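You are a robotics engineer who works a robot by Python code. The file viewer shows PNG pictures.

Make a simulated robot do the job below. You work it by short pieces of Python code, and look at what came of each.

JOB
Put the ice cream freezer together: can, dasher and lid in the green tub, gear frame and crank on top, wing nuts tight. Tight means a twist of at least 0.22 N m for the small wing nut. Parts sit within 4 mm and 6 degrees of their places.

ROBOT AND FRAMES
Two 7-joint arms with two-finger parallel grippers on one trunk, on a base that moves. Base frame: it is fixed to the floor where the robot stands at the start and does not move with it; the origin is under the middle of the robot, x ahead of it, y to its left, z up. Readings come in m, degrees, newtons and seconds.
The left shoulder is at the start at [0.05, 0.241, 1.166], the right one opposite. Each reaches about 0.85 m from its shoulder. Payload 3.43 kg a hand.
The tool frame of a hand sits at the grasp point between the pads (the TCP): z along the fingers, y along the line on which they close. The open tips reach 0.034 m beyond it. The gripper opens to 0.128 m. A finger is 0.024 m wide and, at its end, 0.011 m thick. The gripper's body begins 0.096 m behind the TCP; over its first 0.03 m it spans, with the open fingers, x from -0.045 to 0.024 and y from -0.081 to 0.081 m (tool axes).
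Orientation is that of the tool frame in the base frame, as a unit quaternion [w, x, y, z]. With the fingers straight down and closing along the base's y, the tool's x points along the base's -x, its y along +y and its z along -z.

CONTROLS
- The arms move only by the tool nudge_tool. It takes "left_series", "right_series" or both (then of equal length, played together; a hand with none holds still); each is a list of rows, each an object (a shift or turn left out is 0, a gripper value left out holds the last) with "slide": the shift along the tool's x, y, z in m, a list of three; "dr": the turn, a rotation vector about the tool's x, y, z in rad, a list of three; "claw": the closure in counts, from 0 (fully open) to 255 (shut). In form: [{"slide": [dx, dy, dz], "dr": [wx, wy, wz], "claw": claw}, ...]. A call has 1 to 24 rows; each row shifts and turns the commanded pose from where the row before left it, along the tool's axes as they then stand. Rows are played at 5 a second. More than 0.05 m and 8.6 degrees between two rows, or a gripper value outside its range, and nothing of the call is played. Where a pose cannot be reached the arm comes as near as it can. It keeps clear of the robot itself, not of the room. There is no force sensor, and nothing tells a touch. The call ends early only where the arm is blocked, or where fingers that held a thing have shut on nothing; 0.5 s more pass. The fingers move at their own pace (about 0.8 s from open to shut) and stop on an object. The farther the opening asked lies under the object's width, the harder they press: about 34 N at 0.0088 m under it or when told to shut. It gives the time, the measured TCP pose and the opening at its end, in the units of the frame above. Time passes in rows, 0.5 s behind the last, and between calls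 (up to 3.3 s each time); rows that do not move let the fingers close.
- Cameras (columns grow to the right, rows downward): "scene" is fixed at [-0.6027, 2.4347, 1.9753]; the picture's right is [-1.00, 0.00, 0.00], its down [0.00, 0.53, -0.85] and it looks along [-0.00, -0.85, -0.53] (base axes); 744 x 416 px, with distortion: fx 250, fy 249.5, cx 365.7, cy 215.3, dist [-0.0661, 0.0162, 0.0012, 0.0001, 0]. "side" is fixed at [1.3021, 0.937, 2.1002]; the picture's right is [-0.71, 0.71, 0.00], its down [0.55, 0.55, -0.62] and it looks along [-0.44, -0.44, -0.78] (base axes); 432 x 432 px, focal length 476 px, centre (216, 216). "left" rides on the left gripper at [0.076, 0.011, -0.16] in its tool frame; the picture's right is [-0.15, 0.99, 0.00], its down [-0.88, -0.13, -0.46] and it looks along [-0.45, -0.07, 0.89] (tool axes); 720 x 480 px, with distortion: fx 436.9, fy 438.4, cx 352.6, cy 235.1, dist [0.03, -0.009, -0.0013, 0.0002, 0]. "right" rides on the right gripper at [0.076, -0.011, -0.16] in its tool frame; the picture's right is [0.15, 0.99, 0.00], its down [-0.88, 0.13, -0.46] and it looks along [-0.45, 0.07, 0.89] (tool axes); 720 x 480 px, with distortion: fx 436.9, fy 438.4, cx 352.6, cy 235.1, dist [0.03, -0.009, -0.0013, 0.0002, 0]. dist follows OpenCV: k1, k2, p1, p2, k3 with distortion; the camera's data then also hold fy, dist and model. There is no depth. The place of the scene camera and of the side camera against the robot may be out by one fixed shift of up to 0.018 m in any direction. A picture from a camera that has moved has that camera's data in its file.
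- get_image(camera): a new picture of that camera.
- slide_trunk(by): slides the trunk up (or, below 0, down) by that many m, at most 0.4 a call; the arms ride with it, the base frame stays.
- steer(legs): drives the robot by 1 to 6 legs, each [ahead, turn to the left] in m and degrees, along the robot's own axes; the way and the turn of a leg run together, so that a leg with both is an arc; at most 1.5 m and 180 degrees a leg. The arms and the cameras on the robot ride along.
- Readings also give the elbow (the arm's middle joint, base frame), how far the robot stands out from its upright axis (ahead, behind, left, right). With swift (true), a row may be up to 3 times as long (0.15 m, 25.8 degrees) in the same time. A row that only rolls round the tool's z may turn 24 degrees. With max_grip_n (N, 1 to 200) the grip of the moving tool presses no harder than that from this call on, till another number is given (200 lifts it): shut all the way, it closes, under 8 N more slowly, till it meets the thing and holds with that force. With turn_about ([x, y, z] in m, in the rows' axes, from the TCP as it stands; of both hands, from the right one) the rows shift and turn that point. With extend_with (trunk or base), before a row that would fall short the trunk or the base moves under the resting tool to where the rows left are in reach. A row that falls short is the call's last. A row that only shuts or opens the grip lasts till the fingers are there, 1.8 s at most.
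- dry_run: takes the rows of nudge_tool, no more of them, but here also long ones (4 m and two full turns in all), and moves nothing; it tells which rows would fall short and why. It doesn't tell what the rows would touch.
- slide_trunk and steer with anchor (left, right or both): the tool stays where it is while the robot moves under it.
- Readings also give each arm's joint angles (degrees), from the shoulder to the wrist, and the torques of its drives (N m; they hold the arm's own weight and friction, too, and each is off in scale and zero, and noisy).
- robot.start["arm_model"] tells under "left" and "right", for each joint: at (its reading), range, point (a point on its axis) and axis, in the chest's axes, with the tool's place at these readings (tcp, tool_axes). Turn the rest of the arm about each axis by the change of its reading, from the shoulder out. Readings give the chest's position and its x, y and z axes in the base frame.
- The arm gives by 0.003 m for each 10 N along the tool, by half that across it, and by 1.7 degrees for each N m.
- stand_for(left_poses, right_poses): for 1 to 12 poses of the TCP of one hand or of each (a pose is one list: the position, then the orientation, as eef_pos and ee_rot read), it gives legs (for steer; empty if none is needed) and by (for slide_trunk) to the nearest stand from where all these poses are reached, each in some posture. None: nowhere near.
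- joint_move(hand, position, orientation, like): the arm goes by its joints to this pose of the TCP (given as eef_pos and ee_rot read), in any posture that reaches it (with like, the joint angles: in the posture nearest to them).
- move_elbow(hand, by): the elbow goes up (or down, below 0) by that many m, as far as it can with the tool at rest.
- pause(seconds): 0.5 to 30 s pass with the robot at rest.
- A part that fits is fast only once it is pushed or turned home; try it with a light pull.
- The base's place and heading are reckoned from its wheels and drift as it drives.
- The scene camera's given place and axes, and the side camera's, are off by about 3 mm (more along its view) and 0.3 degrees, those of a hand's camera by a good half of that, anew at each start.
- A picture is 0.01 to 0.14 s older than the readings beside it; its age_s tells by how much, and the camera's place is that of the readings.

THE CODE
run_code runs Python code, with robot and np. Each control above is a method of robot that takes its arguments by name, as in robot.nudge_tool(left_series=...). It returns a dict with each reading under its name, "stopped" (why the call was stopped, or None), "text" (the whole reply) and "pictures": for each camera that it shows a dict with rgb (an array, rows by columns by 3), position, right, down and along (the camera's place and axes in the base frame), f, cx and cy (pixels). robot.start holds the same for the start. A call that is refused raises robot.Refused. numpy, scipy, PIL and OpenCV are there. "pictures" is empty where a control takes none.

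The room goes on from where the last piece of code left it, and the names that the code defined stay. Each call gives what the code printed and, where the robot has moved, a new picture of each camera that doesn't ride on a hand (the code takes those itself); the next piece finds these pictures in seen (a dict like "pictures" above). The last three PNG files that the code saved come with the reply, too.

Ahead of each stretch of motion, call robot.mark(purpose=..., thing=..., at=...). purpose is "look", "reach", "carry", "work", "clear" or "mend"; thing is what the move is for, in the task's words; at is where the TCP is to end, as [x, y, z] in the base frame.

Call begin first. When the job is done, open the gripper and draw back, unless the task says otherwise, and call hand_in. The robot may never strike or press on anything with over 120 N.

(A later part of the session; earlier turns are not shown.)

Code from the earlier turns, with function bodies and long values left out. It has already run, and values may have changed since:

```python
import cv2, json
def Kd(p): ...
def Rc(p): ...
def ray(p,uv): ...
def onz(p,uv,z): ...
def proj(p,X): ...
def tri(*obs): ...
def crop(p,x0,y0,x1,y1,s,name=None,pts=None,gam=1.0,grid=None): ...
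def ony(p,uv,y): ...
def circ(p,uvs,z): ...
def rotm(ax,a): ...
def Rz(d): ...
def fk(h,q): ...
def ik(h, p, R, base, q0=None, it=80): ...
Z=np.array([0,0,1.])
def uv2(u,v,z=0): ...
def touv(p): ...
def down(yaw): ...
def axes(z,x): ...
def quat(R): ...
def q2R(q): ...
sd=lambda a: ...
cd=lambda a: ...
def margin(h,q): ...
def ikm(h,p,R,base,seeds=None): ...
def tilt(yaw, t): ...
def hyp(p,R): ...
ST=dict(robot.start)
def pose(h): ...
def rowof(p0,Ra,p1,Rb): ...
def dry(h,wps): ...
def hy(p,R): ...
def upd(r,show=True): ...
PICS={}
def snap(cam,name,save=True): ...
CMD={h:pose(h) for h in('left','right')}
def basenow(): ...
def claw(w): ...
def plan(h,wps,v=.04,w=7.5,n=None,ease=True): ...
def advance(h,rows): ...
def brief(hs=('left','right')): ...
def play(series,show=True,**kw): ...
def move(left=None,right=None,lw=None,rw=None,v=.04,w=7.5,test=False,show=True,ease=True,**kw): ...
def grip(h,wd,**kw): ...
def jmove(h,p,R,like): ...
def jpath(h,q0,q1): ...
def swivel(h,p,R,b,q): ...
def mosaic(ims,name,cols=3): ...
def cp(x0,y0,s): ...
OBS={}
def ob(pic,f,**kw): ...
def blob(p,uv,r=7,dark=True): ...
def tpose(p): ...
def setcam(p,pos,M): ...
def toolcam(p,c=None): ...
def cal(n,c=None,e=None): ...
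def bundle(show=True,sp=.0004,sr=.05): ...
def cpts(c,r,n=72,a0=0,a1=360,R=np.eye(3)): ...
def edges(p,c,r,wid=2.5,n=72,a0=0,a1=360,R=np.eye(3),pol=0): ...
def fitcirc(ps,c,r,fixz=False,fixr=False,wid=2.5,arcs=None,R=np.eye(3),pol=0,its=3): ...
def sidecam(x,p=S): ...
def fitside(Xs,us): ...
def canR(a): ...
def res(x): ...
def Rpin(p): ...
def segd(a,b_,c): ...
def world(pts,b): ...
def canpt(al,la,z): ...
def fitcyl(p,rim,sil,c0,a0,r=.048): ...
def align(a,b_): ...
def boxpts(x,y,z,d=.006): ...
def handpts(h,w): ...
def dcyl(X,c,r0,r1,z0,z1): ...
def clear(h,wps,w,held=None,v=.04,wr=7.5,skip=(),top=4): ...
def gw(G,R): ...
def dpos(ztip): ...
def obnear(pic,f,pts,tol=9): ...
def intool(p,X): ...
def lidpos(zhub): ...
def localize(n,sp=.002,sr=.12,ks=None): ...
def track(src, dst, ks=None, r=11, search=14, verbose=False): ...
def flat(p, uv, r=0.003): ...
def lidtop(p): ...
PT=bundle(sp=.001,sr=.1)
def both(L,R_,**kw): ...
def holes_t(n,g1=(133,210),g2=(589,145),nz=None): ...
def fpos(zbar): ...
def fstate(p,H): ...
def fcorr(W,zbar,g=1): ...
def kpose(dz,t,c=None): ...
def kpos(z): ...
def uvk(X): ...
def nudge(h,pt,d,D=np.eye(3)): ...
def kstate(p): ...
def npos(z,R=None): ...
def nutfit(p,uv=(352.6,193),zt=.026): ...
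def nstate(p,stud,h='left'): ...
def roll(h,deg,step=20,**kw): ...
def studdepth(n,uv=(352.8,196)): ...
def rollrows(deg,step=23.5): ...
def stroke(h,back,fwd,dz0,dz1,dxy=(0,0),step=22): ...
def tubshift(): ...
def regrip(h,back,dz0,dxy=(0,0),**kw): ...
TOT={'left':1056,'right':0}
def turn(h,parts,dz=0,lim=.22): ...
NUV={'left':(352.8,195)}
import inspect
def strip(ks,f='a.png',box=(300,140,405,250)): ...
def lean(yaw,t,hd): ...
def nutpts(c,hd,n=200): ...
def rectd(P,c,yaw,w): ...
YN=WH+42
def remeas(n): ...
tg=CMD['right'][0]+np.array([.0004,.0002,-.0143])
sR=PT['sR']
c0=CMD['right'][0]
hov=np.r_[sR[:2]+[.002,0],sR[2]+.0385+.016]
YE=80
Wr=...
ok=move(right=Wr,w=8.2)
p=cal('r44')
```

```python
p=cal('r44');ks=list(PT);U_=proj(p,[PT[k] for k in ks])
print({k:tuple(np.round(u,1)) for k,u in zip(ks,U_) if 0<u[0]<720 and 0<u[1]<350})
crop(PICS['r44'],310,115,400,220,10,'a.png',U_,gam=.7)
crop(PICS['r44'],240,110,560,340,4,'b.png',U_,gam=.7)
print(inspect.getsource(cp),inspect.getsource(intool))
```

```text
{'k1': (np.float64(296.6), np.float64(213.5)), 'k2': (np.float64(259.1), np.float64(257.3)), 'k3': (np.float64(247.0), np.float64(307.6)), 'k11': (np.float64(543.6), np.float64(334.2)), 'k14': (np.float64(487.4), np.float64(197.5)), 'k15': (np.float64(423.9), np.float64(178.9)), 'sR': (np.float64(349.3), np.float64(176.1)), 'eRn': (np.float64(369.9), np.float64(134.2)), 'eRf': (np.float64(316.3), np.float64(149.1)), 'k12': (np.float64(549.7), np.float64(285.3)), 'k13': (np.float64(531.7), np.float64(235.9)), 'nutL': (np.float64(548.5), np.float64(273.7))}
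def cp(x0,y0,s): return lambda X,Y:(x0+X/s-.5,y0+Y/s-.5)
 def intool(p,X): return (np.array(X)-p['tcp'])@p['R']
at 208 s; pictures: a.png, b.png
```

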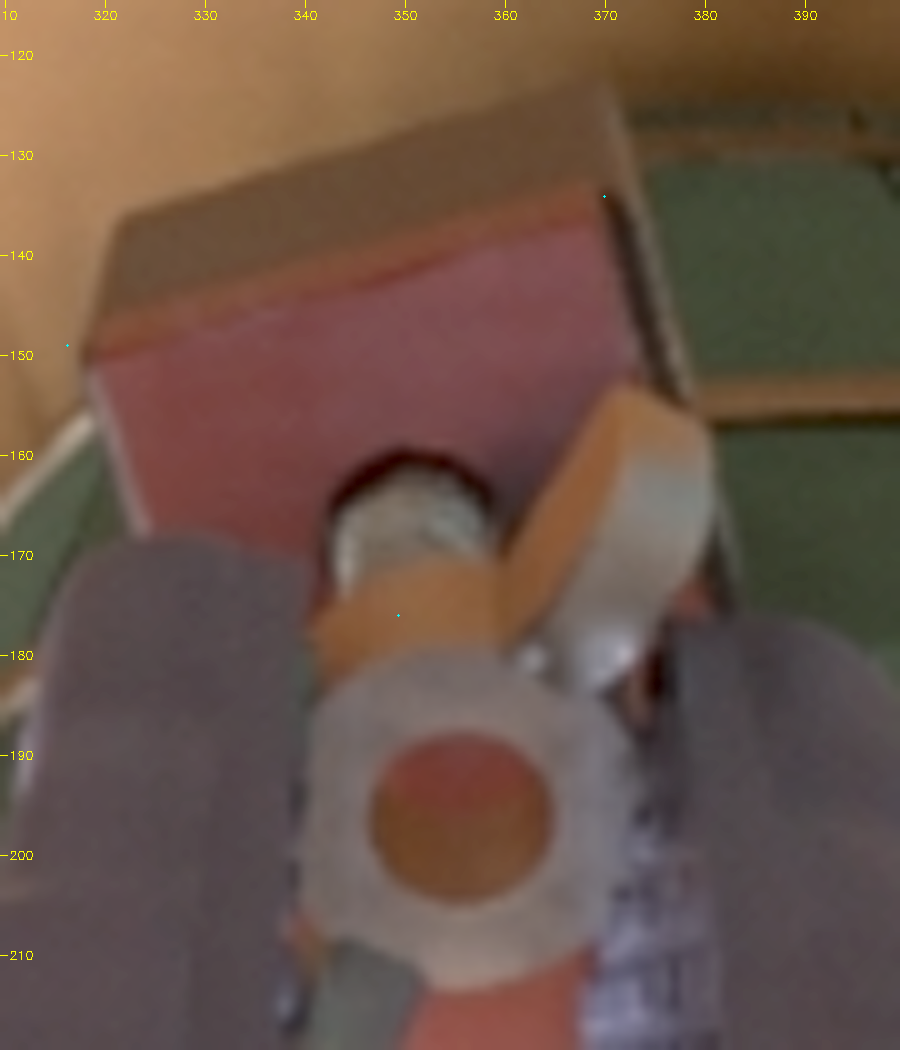

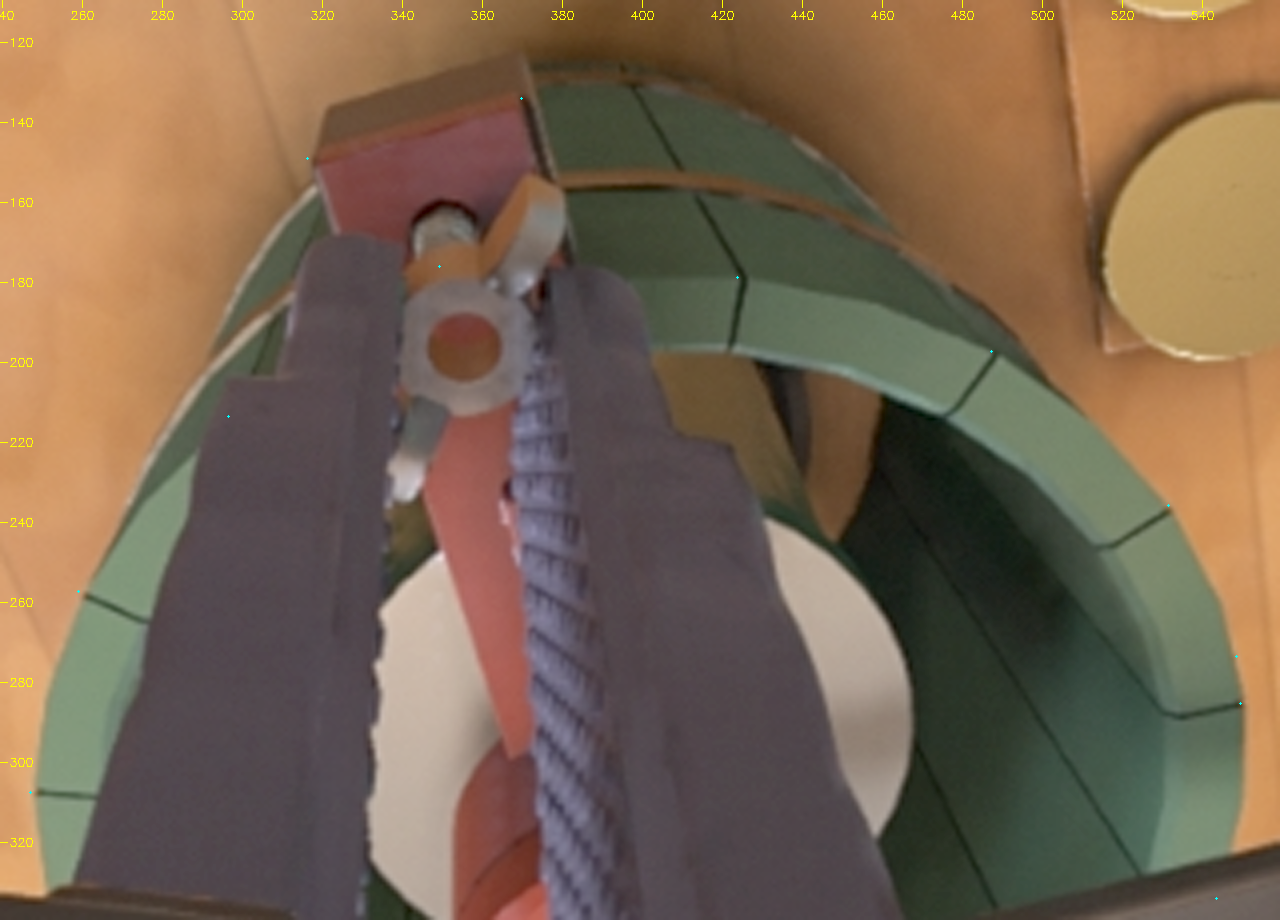

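```python
obnear('r44',cp(240,110,4),[(84,595),(35,793),(745,279),(997,355),(1171,511),(1243,704)])
obnear('r44',cp(310,115,10),[(618,192),(81,345)])
p=localize('r44')
for zt in(.026,.027,.028,.029):
    c=fitcirc([p],onz(p,(355.5,196.3),p['tcp'][2]-zt),.0042,fixz=True,pol=1,wid=2);print(zt,c,np.round(intool(p,c[0])*1e3,2))
ZT=.028
c=fitcirc([p],onz(p,(355.5,196.3),p['tcp'][2]-ZT),.0042,fixz=True,pol=1,wid=2)
nt_t=intool(p,c[0])
q=cal('r43');c3=fitcirc([q],q['tcp']+q['R']@nt_t,.0042,fixz=True,pol=1,wid=2,R=q['R']);print('r43 top',np.round(intool(q,c3[0])*1e3,2))
b3=fitcirc([q],c3[0]+q['R'][:,2]*.0105,c3[1],fixz=True,fixr=True,pol=1,wid=2,R=q['R'],arcs=[(125,225)]);print('r43 bottom',np.round(intool(q,b3[0])*1e3,2),b3[1:])
b4=fitcirc([p],c[0]+p['R'][:,2]*.0105,.0087,fixz=True,fixr=True,pol=0,wid=2,R=p['R'],arcs=[(-50,5)]);print('r44 bottom',np.round(intool(p,b4[0])*1e3,2),b4[1:])
nb_t=nt_t+[0,0,.0105]
nstate(p,sR,'right')
sb=onz(p,(350.5,168.3),.9514);print('stud base',sb,sb-sR)
crop(PICS['r44'],325,150,385,215,14,'a.png',proj(p,np.r_[cpts(np.r_[sR[:2],.9514],.004,24),cpts(p['tcp']+p['R']@nb_t,.0087,40),cpts(p['tcp']+p['R']@nb_t,.0042,20)]),gam=.7)
```

```text
k2 1.7; k3 1.2; k15 1.8; k14 1.6; k13 1.5; k12 0.6; 
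eRn 1.5; eRf 1.3; 
loc r44 [ 0.81 -0.26  0.13] [0.   0.02 0.07] rms px 0.45
0.026 (array([0.5819, 0.4414, 0.9933]), 0.00423, 0.09, [72]) [ 2.94  0.06 26.01]
0.027 (array([0.5819, 0.4418, 0.9923]), 0.00426, 0.1, [72]) [ 2.54  0.13 27.01]
0.028 (array([0.5819, 0.4422, 0.9913]), 0.00428, 0.1, [72]) [ 2.14  0.19 28.01]
0.029 (array([0.5819, 0.4426, 0.9903]), 0.0043, 0.1, [72]) [ 1.74  0.27 29.01]
r43 top [ 2.06  0.2  28.01]
r43 bottom [ 2.31 -0.02 38.51] (0.00424, 0.0, [72])
r44 bottom [ 2.57  0.08 38.51] (0.0087, 0.42, [65])
nut bottom - stud top mm [-2.24 -0.03 17.16] in tool [  0.49   2.2  -17.16] axis [0.0006 0.0044 1.    ] tcp-cmd [-3.7  2.2  1.2]
stud base [0.5844 0.4419 0.9514] [ 0.0002 -0.0003 -0.0122]
at 208 s; pictures: a.png
```

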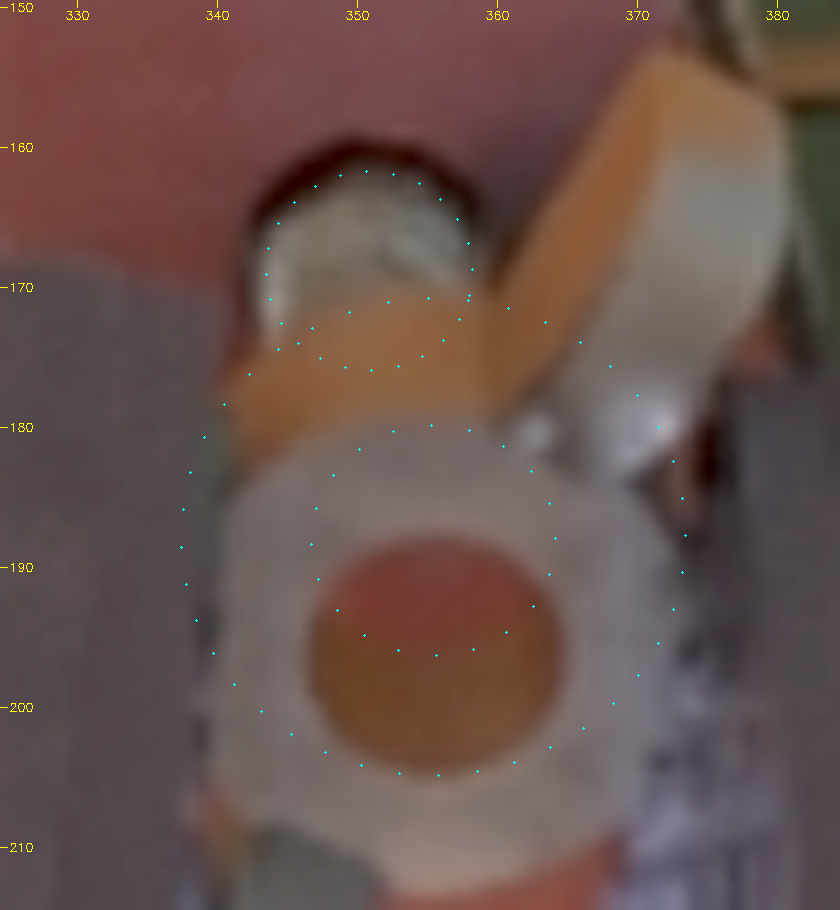

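```python
nb_t=nt_t+[.0002,-.0001,.0105]
move(right=[(CMD['right'][0]+[.0023,0,-.014],None)],v=.008)
snap('right','r45',False)
def reloc(src,dst,hw=9):
    # carry the landmark marks of one picture over to the next by warped templates
    a,b=cal(src),cal(dst);A=a['rgb'].astype(np.float32).mean(2);B=b['rgb'].astype(np.float32).mean(2)
    for k in PT:
        if k in OBS and src in OBS[k]:
            u=proj(b,PT[k]);ua=proj(a,PT[k]);o=OBS[k][src]-ua
            g=np.stack(np.meshgrid(np.arange(-hw,hw+.01,.25),np.arange(-hw,hw+.01,.25)),-1)
            m=(proj(a,onz(b,(g+u).reshape(-1,2),PT[k][2]))+o).reshape(g.shape).astype(np.float32)
            T=cv2.remap(A,m[...,0],m[...,1],cv2.INTER_CUBIC)
            g2=(np.stack(np.meshgrid(np.arange(-hw-6,hw+6.01,.25),np.arange(-hw-6,hw+6.01,.25)),-1)+u).astype(np.float32)
            r=cv2.matchTemplate(cv2.remap(B,g2[...,0],g2[...,1],cv2.INTER_CUBIC),T,cv2.TM_CCOEFF_NORMED)
            j,i=np.unravel_index(r.argmax(),r.shape);d=np.array([i,j])*.25-6
            print(k,d,round(float(r.max()),2),end='; ')
            if r.max()>.85:OBS[k][dst]=u+d
    print();return localize(dst)
p=reloc('r44','r45');e=nstate(p,sR,'right')
crop(PICS['r45'],240,110,560,340,4,'a.png',proj(p,[PT[k] for k in PT]),gam=.7)
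```

```text
right t 209.2 pos [0.5859 0.4436 1.0069] err mm [-2.6  1.4  2.8] rot err [-0.16  0.01  0.18] w 0.0153 
   q [97.7, 4.7, -85.1, 87.9, -82.4, 95.9, -144.2] tq [12.93, 1.33, 8.36, -0.07, 0.06, -0.14, 0.13] elbow [0.7018, 0.1664, 1.2109] chest [0.2638, 0.1856, 1.1666]
k2 [-0.5 -2. ] 0.99; k3 [-0.5 -3. ] 0.95; k14 [-0.5 -2. ] 0.94; k15 [ 0.  -2.5] 0.99; eRn [-0.5 -3. ] 0.94; eRf [-1.75 -6.  ] 0.81; k12 [-1.  -2.5] 0.97; k13 [-1.25 -1.25] 0.99; 
loc r45 [-0.17  1.08  0.9 ] [0.04 0.   0.11] rms px 0.41
nut bottom - stud top mm [ 0.57 -1.44  3.28] in tool [ 1.33 -0.81 -3.27] axis [0.0012 0.0046 1.    ] tcp-cmd [-3.2  1.   1.3]
at 209 s; pictures: scene, side, a.png
```

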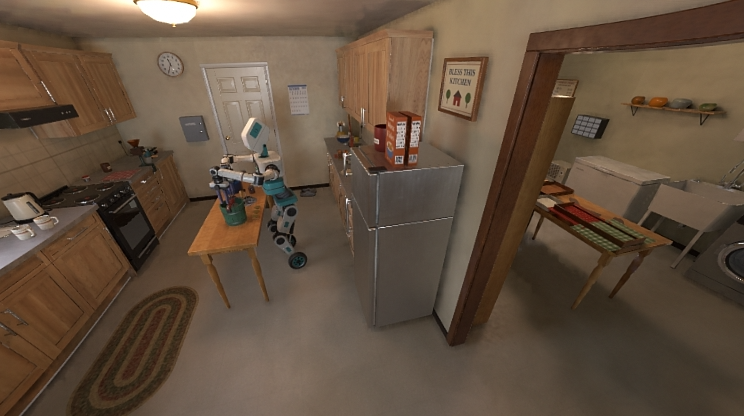

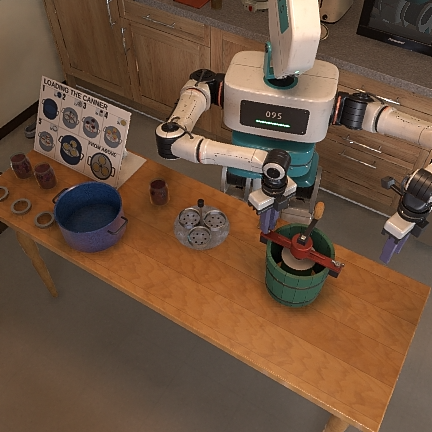

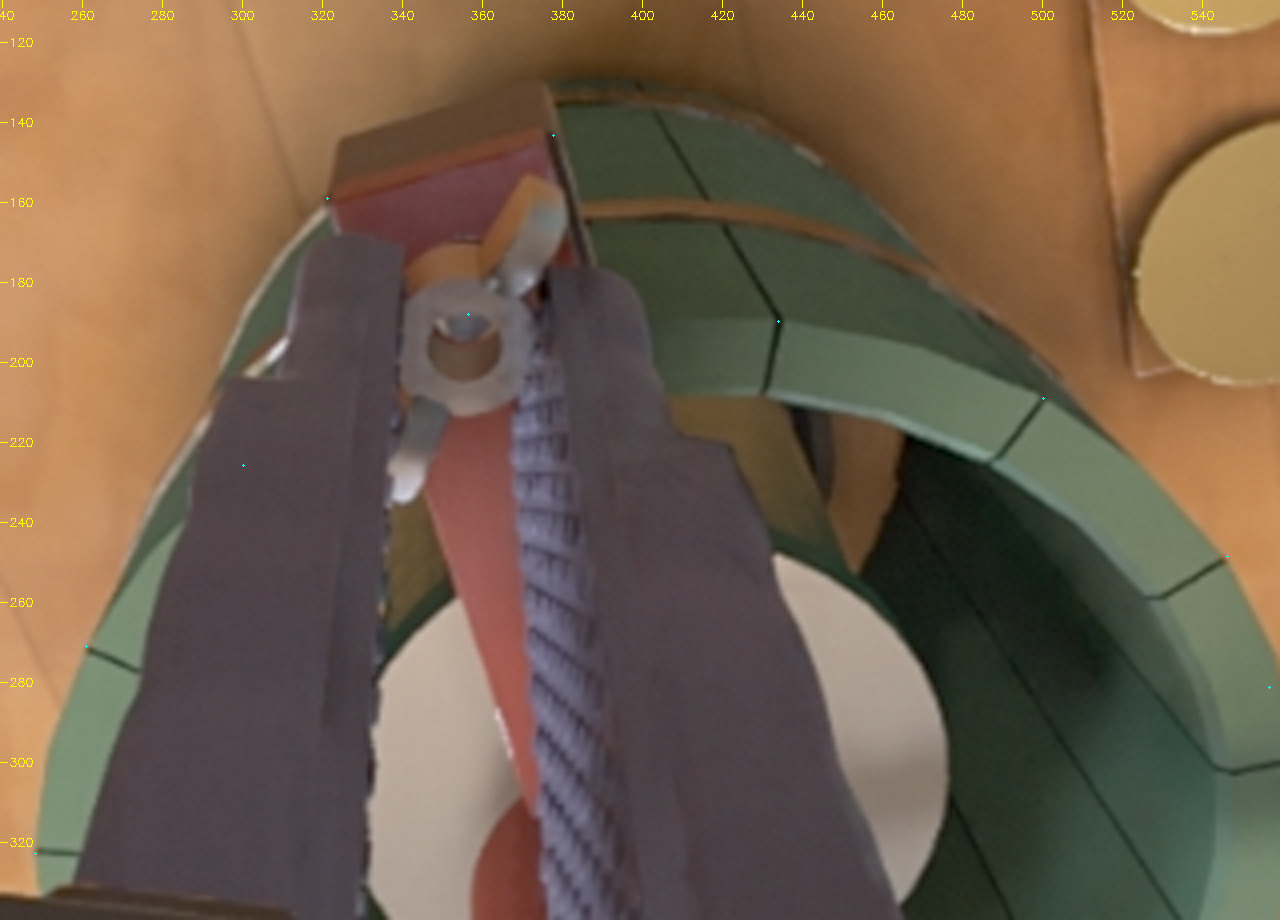

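```python
c0=CMD['right'][0]
move(right=[(c0+[-.0004,.0015,-.0015],None,.002),(c0+[-.0005,.0018,-.010],None,.003)],ease=False)
snap('right','r46',False)
p=reloc('r44','r46');e=nstate(p,sR,'right')
def studdepth(n,uv=(355.5,196),zt=.028):
    p=cal(n);c=nutfit(p,uv,zt)[0]
    yaw=np.degrees(np.arctan2(-p['R'][1,0],-p['R'][0,0]))
    best=None
    for d in(-.002,0,.002,.004,.006):
        s=fitcirc([p],onz(p,proj(p,c-Z*d),c[2]),.0032,fixz=True,fixr=True,pol=-1,wid=1.5,arcs=[(yaw-100,yaw+100)])
        sc=s[3][0]-100*s[2]
        if best is None or sc>best[0]:best=(sc,s)
    s=best[1];v=p['position']-c;hv=v[:2]/v[2];d=((s[0]-c)[:2]@hv)/(hv@hv)
    return round(d*1000,2),s[2:],np.round(proj(p,c),1)
NUV['right']=(355.5,196)
try:print(studdepth('r46'))
except Exception as ex:print(ex)
crop(PICS['r46'],310,135,400,245,9,'a.png',gam=.7)
```

```text
right t 210.3 pos [0.5849 0.445  0.9982] err mm [-3.1  1.   4.1] rot err [-0.07  0.09  0.18] w 0.0153 
   q [96.9, 4.6, -85.8, 87.8, -83.1, 95.1, -144.3] tq [12.86, 2.23, 7.07, -0.02, -0.1, 0.38, 0.01] elbow [0.6991, 0.1699, 1.2056] chest [0.2637, 0.1858, 1.1666]
k2 [-1.25 -0.75] 0.99; k3 [-1. -6.] 0.58; k14 [-0.75 -0.75] 0.91; k15 [-0.5 -1.5] 0.98; eRn [1.5 6. ] 0.69; eRf [-1.25 -6.  ] 0.81; k12 [-1.25 -1.25] 0.99; k13 [-1.25 -0.25] 0.99; 
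loc r46 [-0.41  0.52  0.09] [0.02 0.07 0.07] rms px 0.35
nut bottom - stud top mm [ 0.59  0.26 -5.28] in tool [-0.38 -0.55  5.28] axis [0.0037 0.004  1.    ] tcp-cmd [-2.6  0.9  2.7]
OpenCV(4.12.0) /io/opencv/modules/calib3d/src/undistort.dispatch.cpp:347: error: (-215:Assertion failed) CV_IS_MAT(_src) && CV_IS_MAT(_dst) && (_src->rows == 1 || _src->cols == 1) && (_dst->rows == 1 || _dst->cols == 1) && _src->cols + _src->rows - 1 == _dst->rows + _dst->cols - 1 && (CV_MAT_TYPE(_src->type) == CV_32FC2 || CV_MAT_TYPE(_src->type) == CV_64FC2) && (CV_MAT_TYPE(_dst->type) == CV_32FC2 || CV_MAT_TYPE(_dst->type) == CV_64FC2) in function 'cvUndistortPointsInternal'
at 210 s; pictures: scene, side, a.png
```

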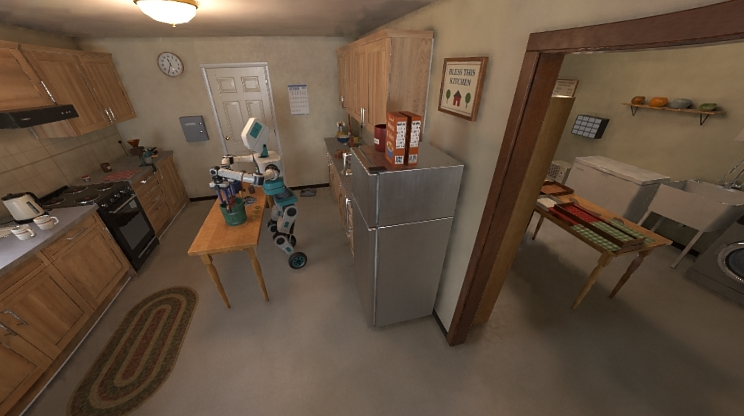

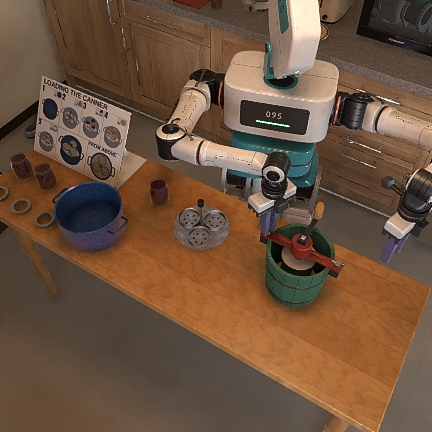

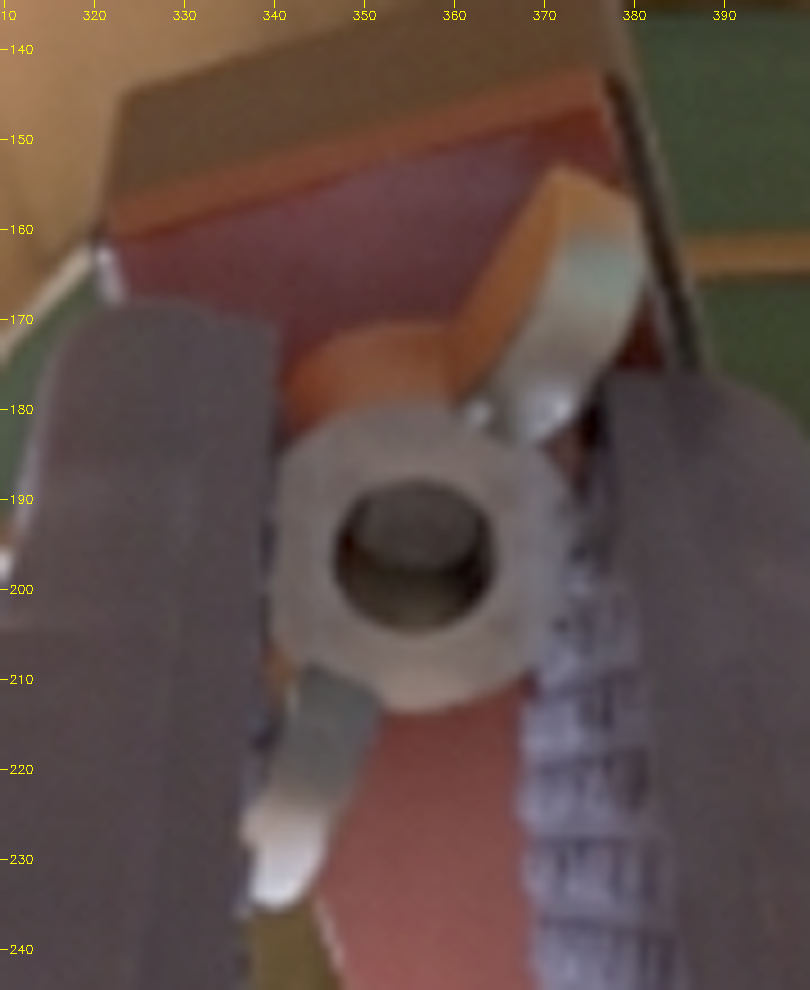

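```python
robot.mark(purpose='work',thing='right wing nut',at=[float(sR[0]),float(sR[1]),.99])
def turnab(h,deg,pt,dz=0,step=22):
    p0,R0_=CMD[h];pt=np.array(pt)
    rows=([{'slide':[0,0,dz]}] if dz else [])+rollrows(deg,step)
    ok=play({h:rows},show=False,turn_about=[float(a) for a in pt])
    if ok:
        R1=CMD[h][1];CMD[h]=(p0+R0_[:,2]*dz+R0_@pt-R1@pt,R1)
    TOT[h]+=deg;n='%s_t%d'%(h[0],TOT[h]);snap(h,n,False);brief([h]);return n
NP=[.0022,.0002,0]
try: n=turnab('right',132,NP,dz=.0028)
except robot.Refused as ex: print('refused',ex);n=None
if n:
    crop(PICS[n],310,135,400,245,9,'a.png',gam=.7);print(tubshift())
    try:print(studdepth(n))
    except Exception as ex:print('no depth')
```

```text
right t 212.1 pos [0.587  0.4403 0.9959] err mm [-1.6  0.3  4.6] rot err [-0.16  0.2   0.05] w 0.0153 
   q [102.6, 5.6, -92.6, 89.1, -77.2, 89.0, -13.0] tq [12.6, 0.73, 6.68, -0.56, 0.09, -0.79, 0.14] elbow [0.6952, 0.1601, 1.2305] chest [0.2652, 0.186, 1.1645]
[array([-0.01, -0.14])]
(np.float64(3.87), (0.1, [72]), array([355.5, 196.1]))
at 212 s; pictures: scene, side, a.png
```

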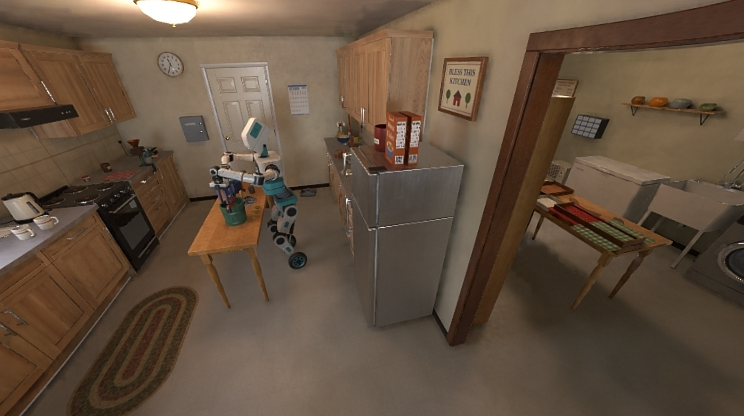

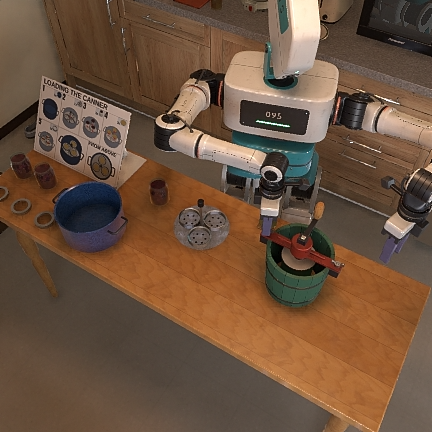

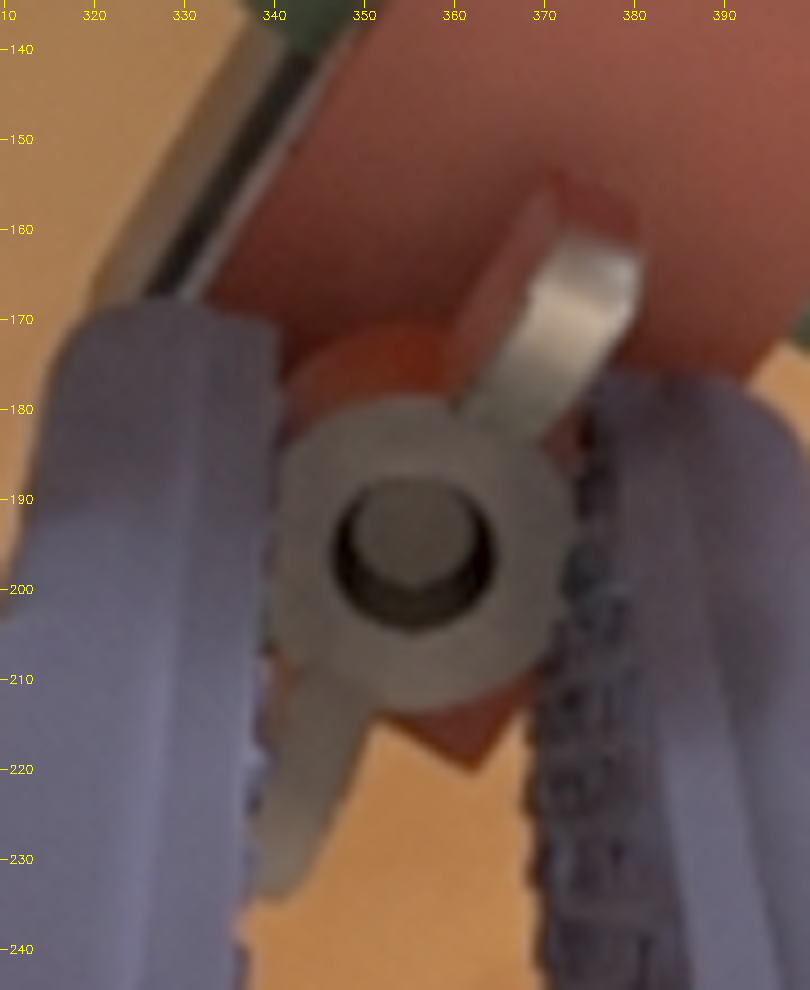

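```python
print([l for l in ST['text'].split('\n') if 'allow' in l])
n=turnab('right',176,NP,dz=.0007)
crop(PICS[n],310,135,400,245,9,'a.png',gam=.7);print(tubshift())
try:print(studdepth(n))
except Exception as ex:print('no depth')
print([l for l in ST['text'].split('\n') if 'allow' in l])
p=cal(n);crop(PICS[n],160,40,600,340,3,'b.png',proj(p,[PT[k] for k in PT]),gam=.7)
print(CMD['right'][0]+CMD['right'][1]@NP)
```

```text
["right joints allow a turn about the tool's z of: [210.0, -160.0]"]
right t 214.4 pos [0.5826 0.4446 0.9957] err mm [-3.5  1.   5.1] rot err [-0.01  0.26  0.25] w 0.0153 
   q [115.0, 2.7, -106.9, 88.5, -63.6, 76.4, 158.6] tq [12.1, 3.02, 4.79, -1.5, -0.76, 0.17, 0.09] elbow [0.6729, 0.1605, 1.2932] chest [0.2647, 0.1862, 1.1647]
[array([-0.01, -0.12])]
(np.float64(3.09), (0.12, [72]), array([355.5, 196.3]))
["right joints allow a turn about the tool's z of: [30.0, -330.0]"]
[0.5874 0.4419 0.9906]
at 214 s; pictures: scene, side, a.png, b.png
```

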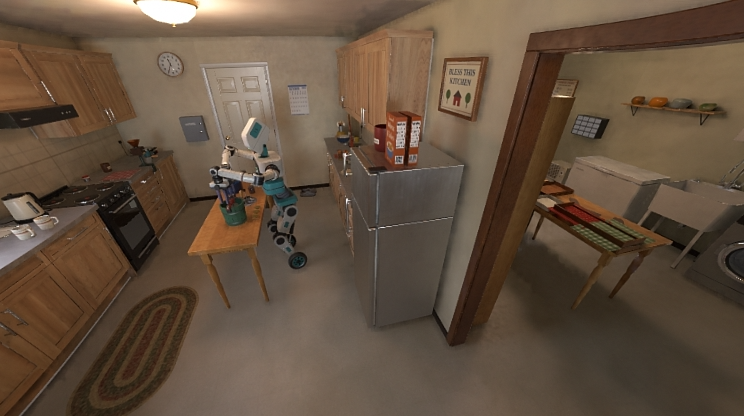

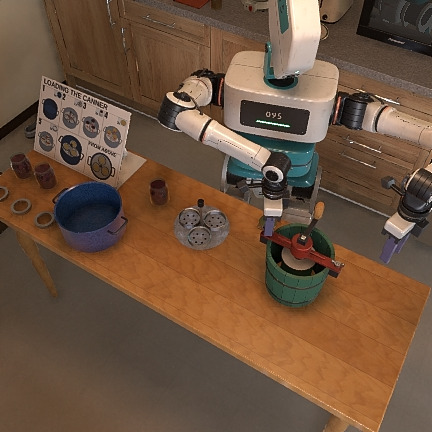

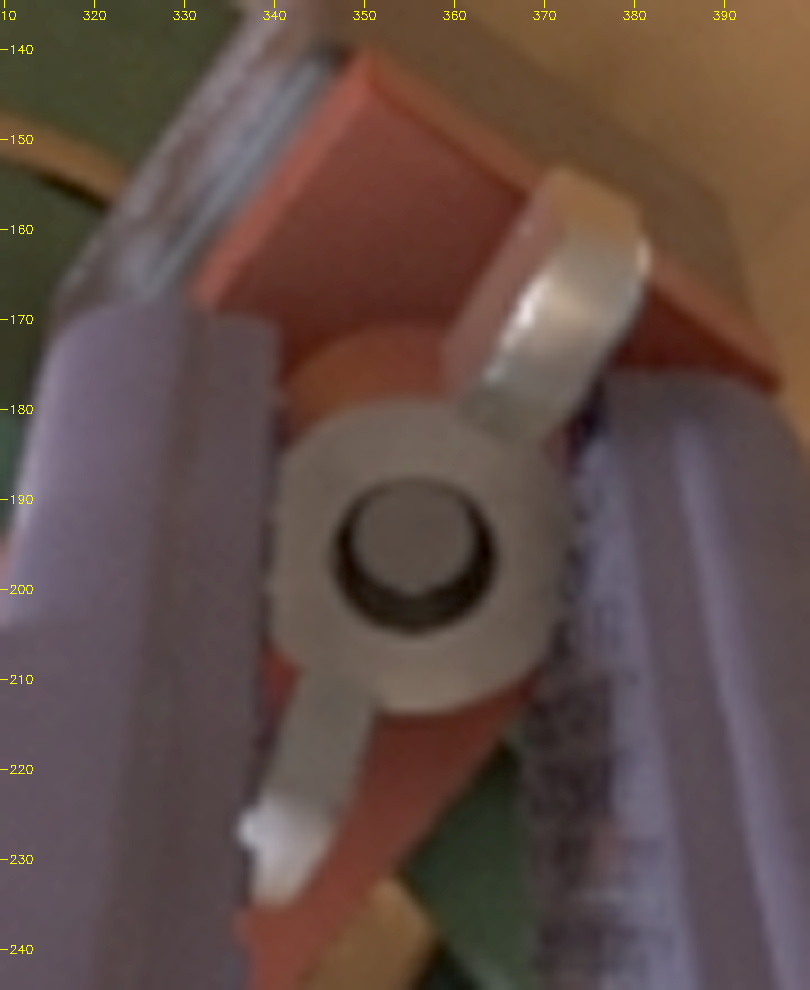

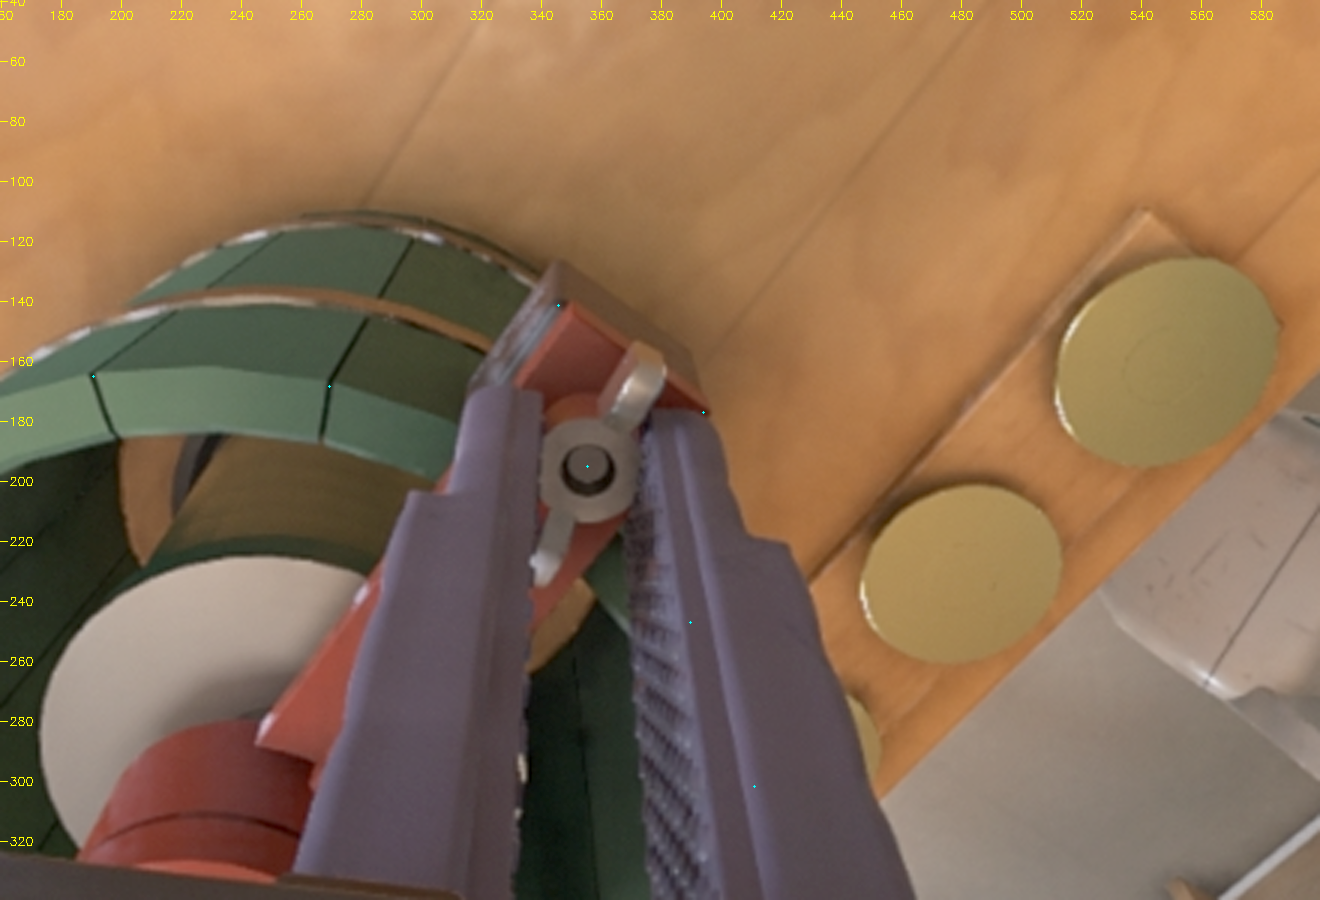

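```python
dxy=np.array([.5872,.4416])-CMD['right'][0][:2]
ok=regrip('right',324,.0008,dxy)
snap('right','r47',False);brief(['right'])
q=cal('r47');c=nutfit(q,(355.5,196),q['tcp'][2]-(sR[2]+.003));print('nut in tool',np.round(intool(q,c[0])*1e3,2),c[1:])
if ok and .013<ST['right_gripper_width']<.018 and abs(intool(q,c[0])[0])<.0015:
    n,f=turn('right',[332],dz=.0013);brief(['right']);print(tubshift())
    strip(['r47',n])
else: strip(['r47'])
```

```text
regrip w 0.0154 tq7 0.11 q7 -159.8
right t 219.8 pos [0.5847 0.4416 0.9948] err mm [-2.5  0.   3.4] rot err [-0.26  0.23  0.16] w 0.0154 
   q [96.0, 5.1, -85.2, 88.9, -83.8, 95.6, -159.8] tq [13.26, 0.84, 7.96, 0.02, 0.03, -0.02, 0.11] elbow [0.7016, 0.1684, 1.1991] chest [0.2652, 0.1863, 1.1645]
nut in tool [ 4.12 -0.64 26.15] (0.00449, 0.2, [13])
at 220 s; pictures: scene, side, a.png
```

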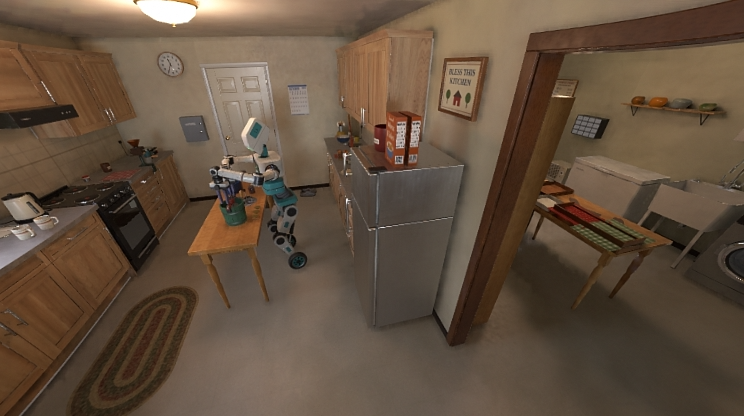

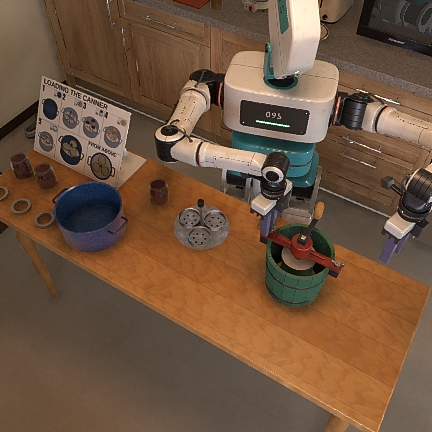

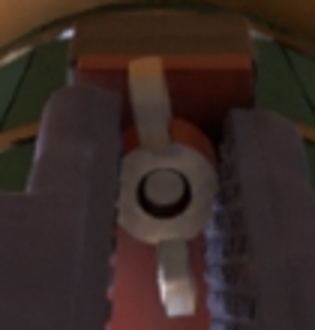

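```python
def findnut(n,ztop):
    q=cal(n);best=None
    for v in range(192,214,3):
        try:c=nutfit(q,(355,v),q['tcp'][2]-ztop)
        except Exception:continue
        sc=c[3][0]-100*c[2]-abs(c[1]-.00425)*5e4
        if best is None or sc>best[0]:best=(sc,c)
    c=best[1];t=intool(q,c[0]);NUV['right']=tuple(proj(q,c[0]));print('nut in tool',np.round(t*1e3,2),c[1:],np.round(NUV['right'],1));return t
def ztop(): return sR[2]+.0043-TOT['right']/360*.00125
def rep(n):
    try:print('depth',studdepth(n,NUV['right'],.026),tubshift())
    except Exception as ex:print('no depth',tubshift())
t=findnut('r47',ztop())
n=turnab('right',330,[t[0],0,0],dz=.0013);rep(n);strip(['r47',n])
```

```text
nut in tool [-0.76 -0.03 25.89] (0.00426, 0.09, [72]) [354.3 203.9]
right t 223.4 pos [0.5856 0.4413 0.9923] err mm [-2.  -0.4  2.2] rot err [-0.1   0.31  0.25] w 0.0153 
   q [113.8, 3.4, -105.9, 89.0, -65.0, 77.3, 165.1] tq [13.13, 2.38, 5.63, -0.7, 0.25, 0.52, 0.16] elbow [0.675, 0.1621, 1.2875] chest [0.2651, 0.1865, 1.1649]
depth (np.float64(1.64), (0.11, [72]), array([354.4, 203. ])) [array([ 0.1 , -0.09])]
at 223 s; pictures: scene, side, a.png
```

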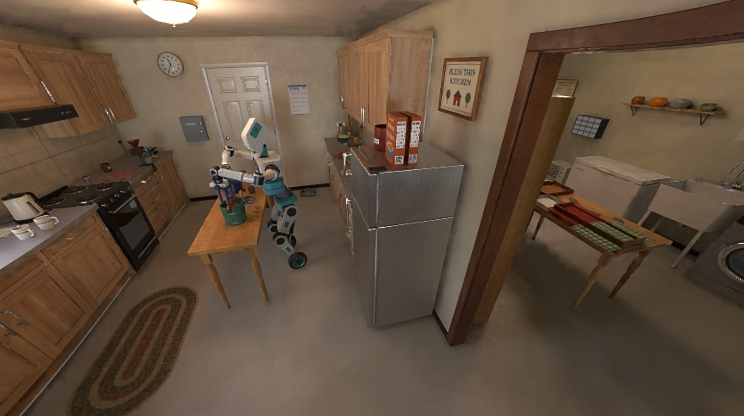

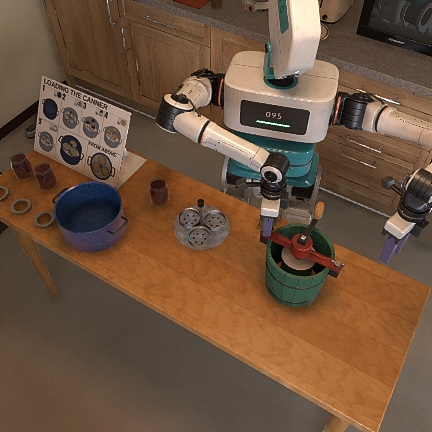

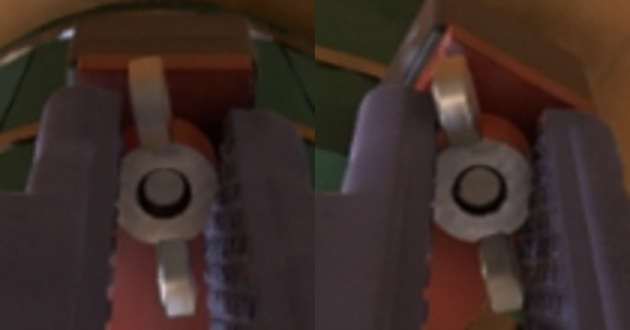

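```python
print([l for l in ST['text'].split('\n') if 'allow' in l],CMD['right'][0])
back=336
print(robot.dry_run(right_series=rollrows(-back))['text'])
dxy=np.array([.5869,.4421])-CMD['right'][0][:2]
ok=regrip('right',back,0,dxy)
snap('right','r48',False);t=findnut('r48',ztop());ks=['r48']
if ok and .013<ST['right_gripper_width']<.018:
    for i,a in enumerate((198,138)):
        n=turnab('right',a,[t[0],0,0],dz=.0015 if i==0 else 0);rep(n);ks.append(n)
        if ST['right_joint torques'][6]>.28:break
strip(ks)
```

```text
["right joints allow a turn about the tool's z of: [30.0, -340.0]"] [0.5876 0.4417 0.9901]
every row is in reach
regrip w 0.0153 tq7 0.05 q7 -166.1
nut in tool [ 0.73 -0.02 25.54] (0.00426, 0.1, [72]) [354.8 201.3]
right t 232.5 pos [0.5844 0.4416 0.9928] err mm [-2.6  0.9  4.2] rot err [ 0.09  0.08 -0.  ] w 0.0153 
   q [103.7, 5.4, -94.3, 89.5, -76.3, 87.1, 31.3] tq [13.31, 2.11, 6.21, 0.02, 0.41, 0.58, 0.13] elbow [0.6923, 0.1597, 1.2392] chest [0.2639, 0.1878, 1.1662]
depth (np.float64(1.31), (0.1, [72]), array([354.6, 201.4])) [array([ 0.14, -0.11])]
right t 234.3 pos [0.5848 0.4423 0.9907] err mm [-1.8  0.3  2.1] rot err [ 0.05  0.1  -0.16] w 0.0152 
   q [113.7, 3.1, -106.0, 89.0, -65.3, 77.1, 165.8] tq [12.74, 2.0, 7.07, -0.74, 0.64, -0.32, 0.17] elbow [0.6762, 0.1609, 1.2862] chest [0.2635, 0.1858, 1.1663]
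depth (np.float64(0.75), (0.11, [72]), array([354.6, 201.5])) [array([ 0.11, -0.  ])]
at 234 s; pictures: scene, side, a.png
```

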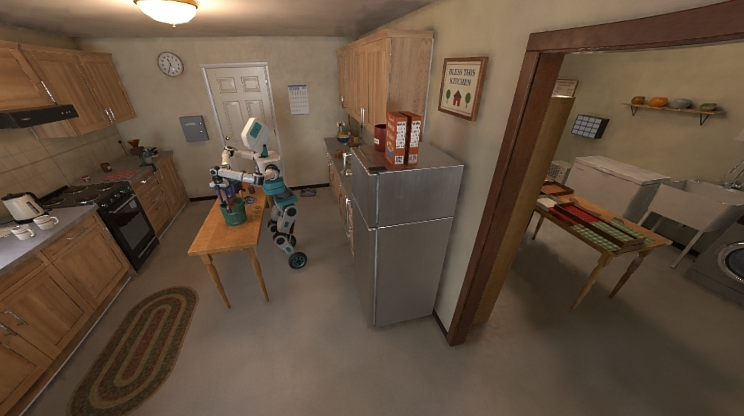

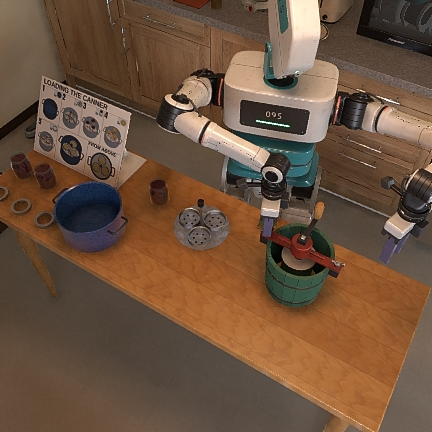

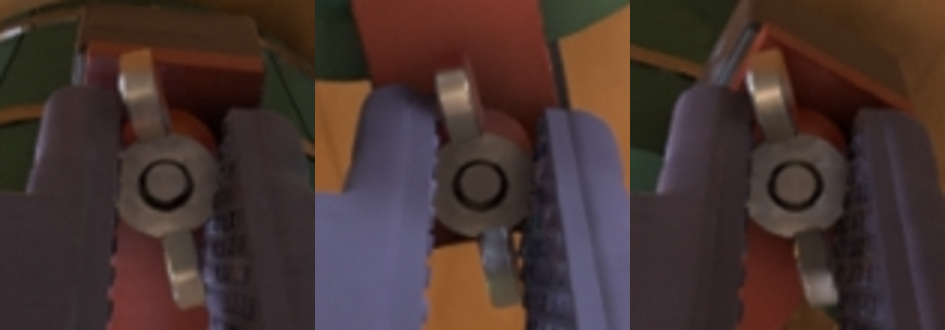

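```python
dxy=np.array([.5870,.4418])-CMD['right'][0][:2]
ok=regrip('right',336,0,dxy)
snap('right','r49',False);t=findnut('r49',ztop());ks=['r49']
if ok and .013<ST['right_gripper_width']<.018:
    for i,a in enumerate((216,40,40,40)):
        n=turnab('right',a,[t[0],0,0],dz=.001 if i==0 else 0);rep(n);ks.append(n)
        if ST['right_joint torques'][6]>.28:break
strip(ks[-4:]);print(CMD['right'][0])
```

```text
regrip w 0.0153 tq7 -0.03 q7 -165.7
nut in tool [-1.25  0.07 27.59] (0.00428, 0.0, [72]) [354.3 203.5]
right t 243.3 pos [0.5841 0.4427 0.9909] err mm [-3.1 -1.5  3.3] rot err [-0.7   0.23 -0.24] w 0.0152 
   q [104.0, 4.5, -95.0, 87.9, -75.3, 87.2, 48.5] tq [12.65, 1.09, 6.67, -1.23, -0.59, -0.9, 0.17] elbow [0.6931, 0.164, 1.2379] chest [0.2624, 0.186, 1.165]
depth (np.float64(0.14), (0.06, [72]), array([354.2, 204. ])) [array([ 0.16, -0.02])]
right t 244.0 pos [0.5846 0.4423 0.9907] err mm [-3.3 -1.3  3.1] rot err [-0.46  0.48  0.24] w 0.0152 
   q [106.2, 4.4, -97.5, 88.1, -73.0, 84.9, 87.6] tq [14.25, 1.18, 7.97, -0.88, -0.23, -1.04, 0.13] elbow [0.689, 0.162, 1.2517] chest [0.2628, 0.186, 1.165]
depth (np.float64(0.02), (0.1, [72]), array([354.4, 204. ])) [array([ 0.16, -0.06])]
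right t 244.9 pos [0.5845 0.4413 0.992 ] err mm [-3.5 -1.4  4.4] rot err [-0.44  0.17 -0.01] w 0.0152 
   q [108.9, 4.2, -100.6, 88.3, -70.2, 82.2, 126.9] tq [13.35, 2.07, 7.41, -1.28, -0.35, -1.09, 0.15] elbow [0.6856, 0.1635, 1.2632] chest [0.2626, 0.1861, 1.165]
depth (np.float64(0.02), (0.11, [72]), array([354.4, 204. ])) [array([ 0.19, -0.04])]
right t 245.7 pos [0.5842 0.4408 0.9919] err mm [-3.3 -1.2  4.3] rot err [-0.36  0.31 -0.16] w 0.0152 
   q [112.8, 3.4, -105.1, 88.6, -65.9, 78.2, 165.7] tq [13.67, 1.65, 6.82, -1.22, -0.16, -0.58, 0.09] elbow [0.6789, 0.1591, 1.2775] chest [0.2626, 0.1863, 1.1653]
depth (np.float64(-0.09), (0.1, [72]), array([354.3, 203.9])) [array([ 0.18, -0.06])]
[0.5875 0.442  0.9876]
at 246 s; pictures: scene, side, a.png
```

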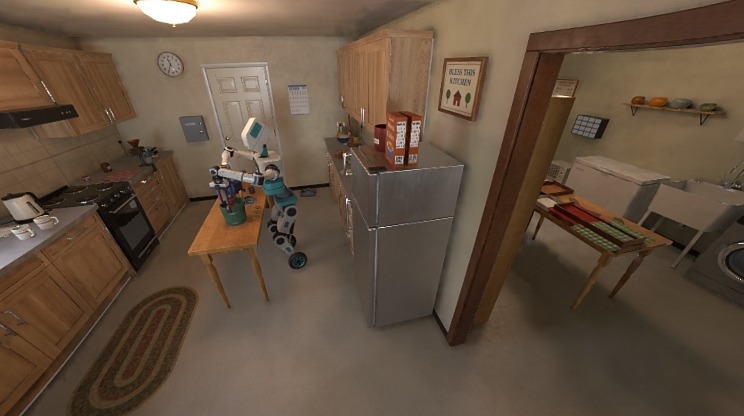

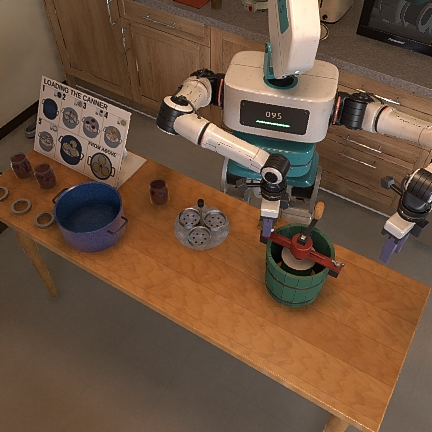

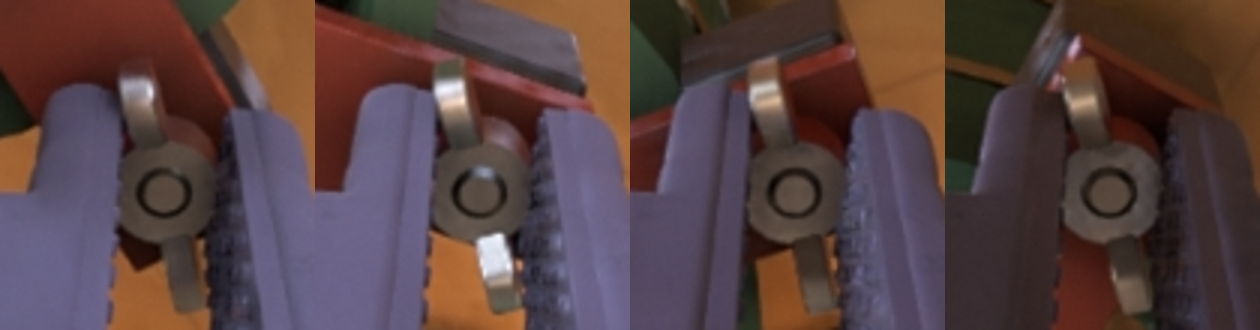

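```python
dxy=np.array([.5870,.4423])-CMD['right'][0][:2]
ok=regrip('right',218,0,dxy)
snap('right','r50',False);t=findnut('r50',sR[2]);ks=['r50']
if ok and .013<ST['right_gripper_width']<.018:
    for i,a in enumerate((66,44,22)):
        n=turnab('right',a,[t[0]*.5,0,0],dz=.0004 if i==0 else 0);rep(n);ks.append(n)
        if ST['right_joint torques'][6]>.24:break
strip(ks[-4:]);print(CMD['right'][0])
```

```text
regrip w 0.0153 tq7 0.04 q7 -48.5
nut in tool [ 0.62 -0.08 25.62] (0.00429, 0.08, [72]) [354.6 201.4]
right t 252.0 pos [0.5834 0.4407 0.9901] err mm [-3.3 -1.4  2.9] rot err [-0.25  0.06  0.03] w 0.0154 
   q [102.1, 5.1, -92.9, 88.9, -77.8, 88.6, 17.3] tq [13.07, 2.17, 8.09, -0.39, -0.01, -0.48, 0.08] elbow [0.696, 0.1635, 1.2327] chest [0.2626, 0.1863, 1.1651]
depth (np.float64(-0.73), (0.18, [72]), array([354.4, 202. ])) [array([ 0.17, -0.04])]
right t 252.9 pos [0.5858 0.443  0.989 ] err mm [-0.7  0.9  1.8] rot err [-0.1   0.2   0.26] w 0.016 
   q [104.1, 4.9, -95.2, 88.6, -75.6, 86.5, 60.3] tq [13.51, 1.32, 7.2, 0.0, 0.34, -0.39, 0.27] elbow [0.694, 0.1648, 1.2388] chest [0.2629, 0.1864, 1.1651]
depth (np.float64(-0.45), (0.08, [72]), array([354.2, 205.2])) [array([ 0.1, -0.1])]
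[0.5865 0.4421 0.9872]
at 253 s; pictures: scene, side, a.png
```

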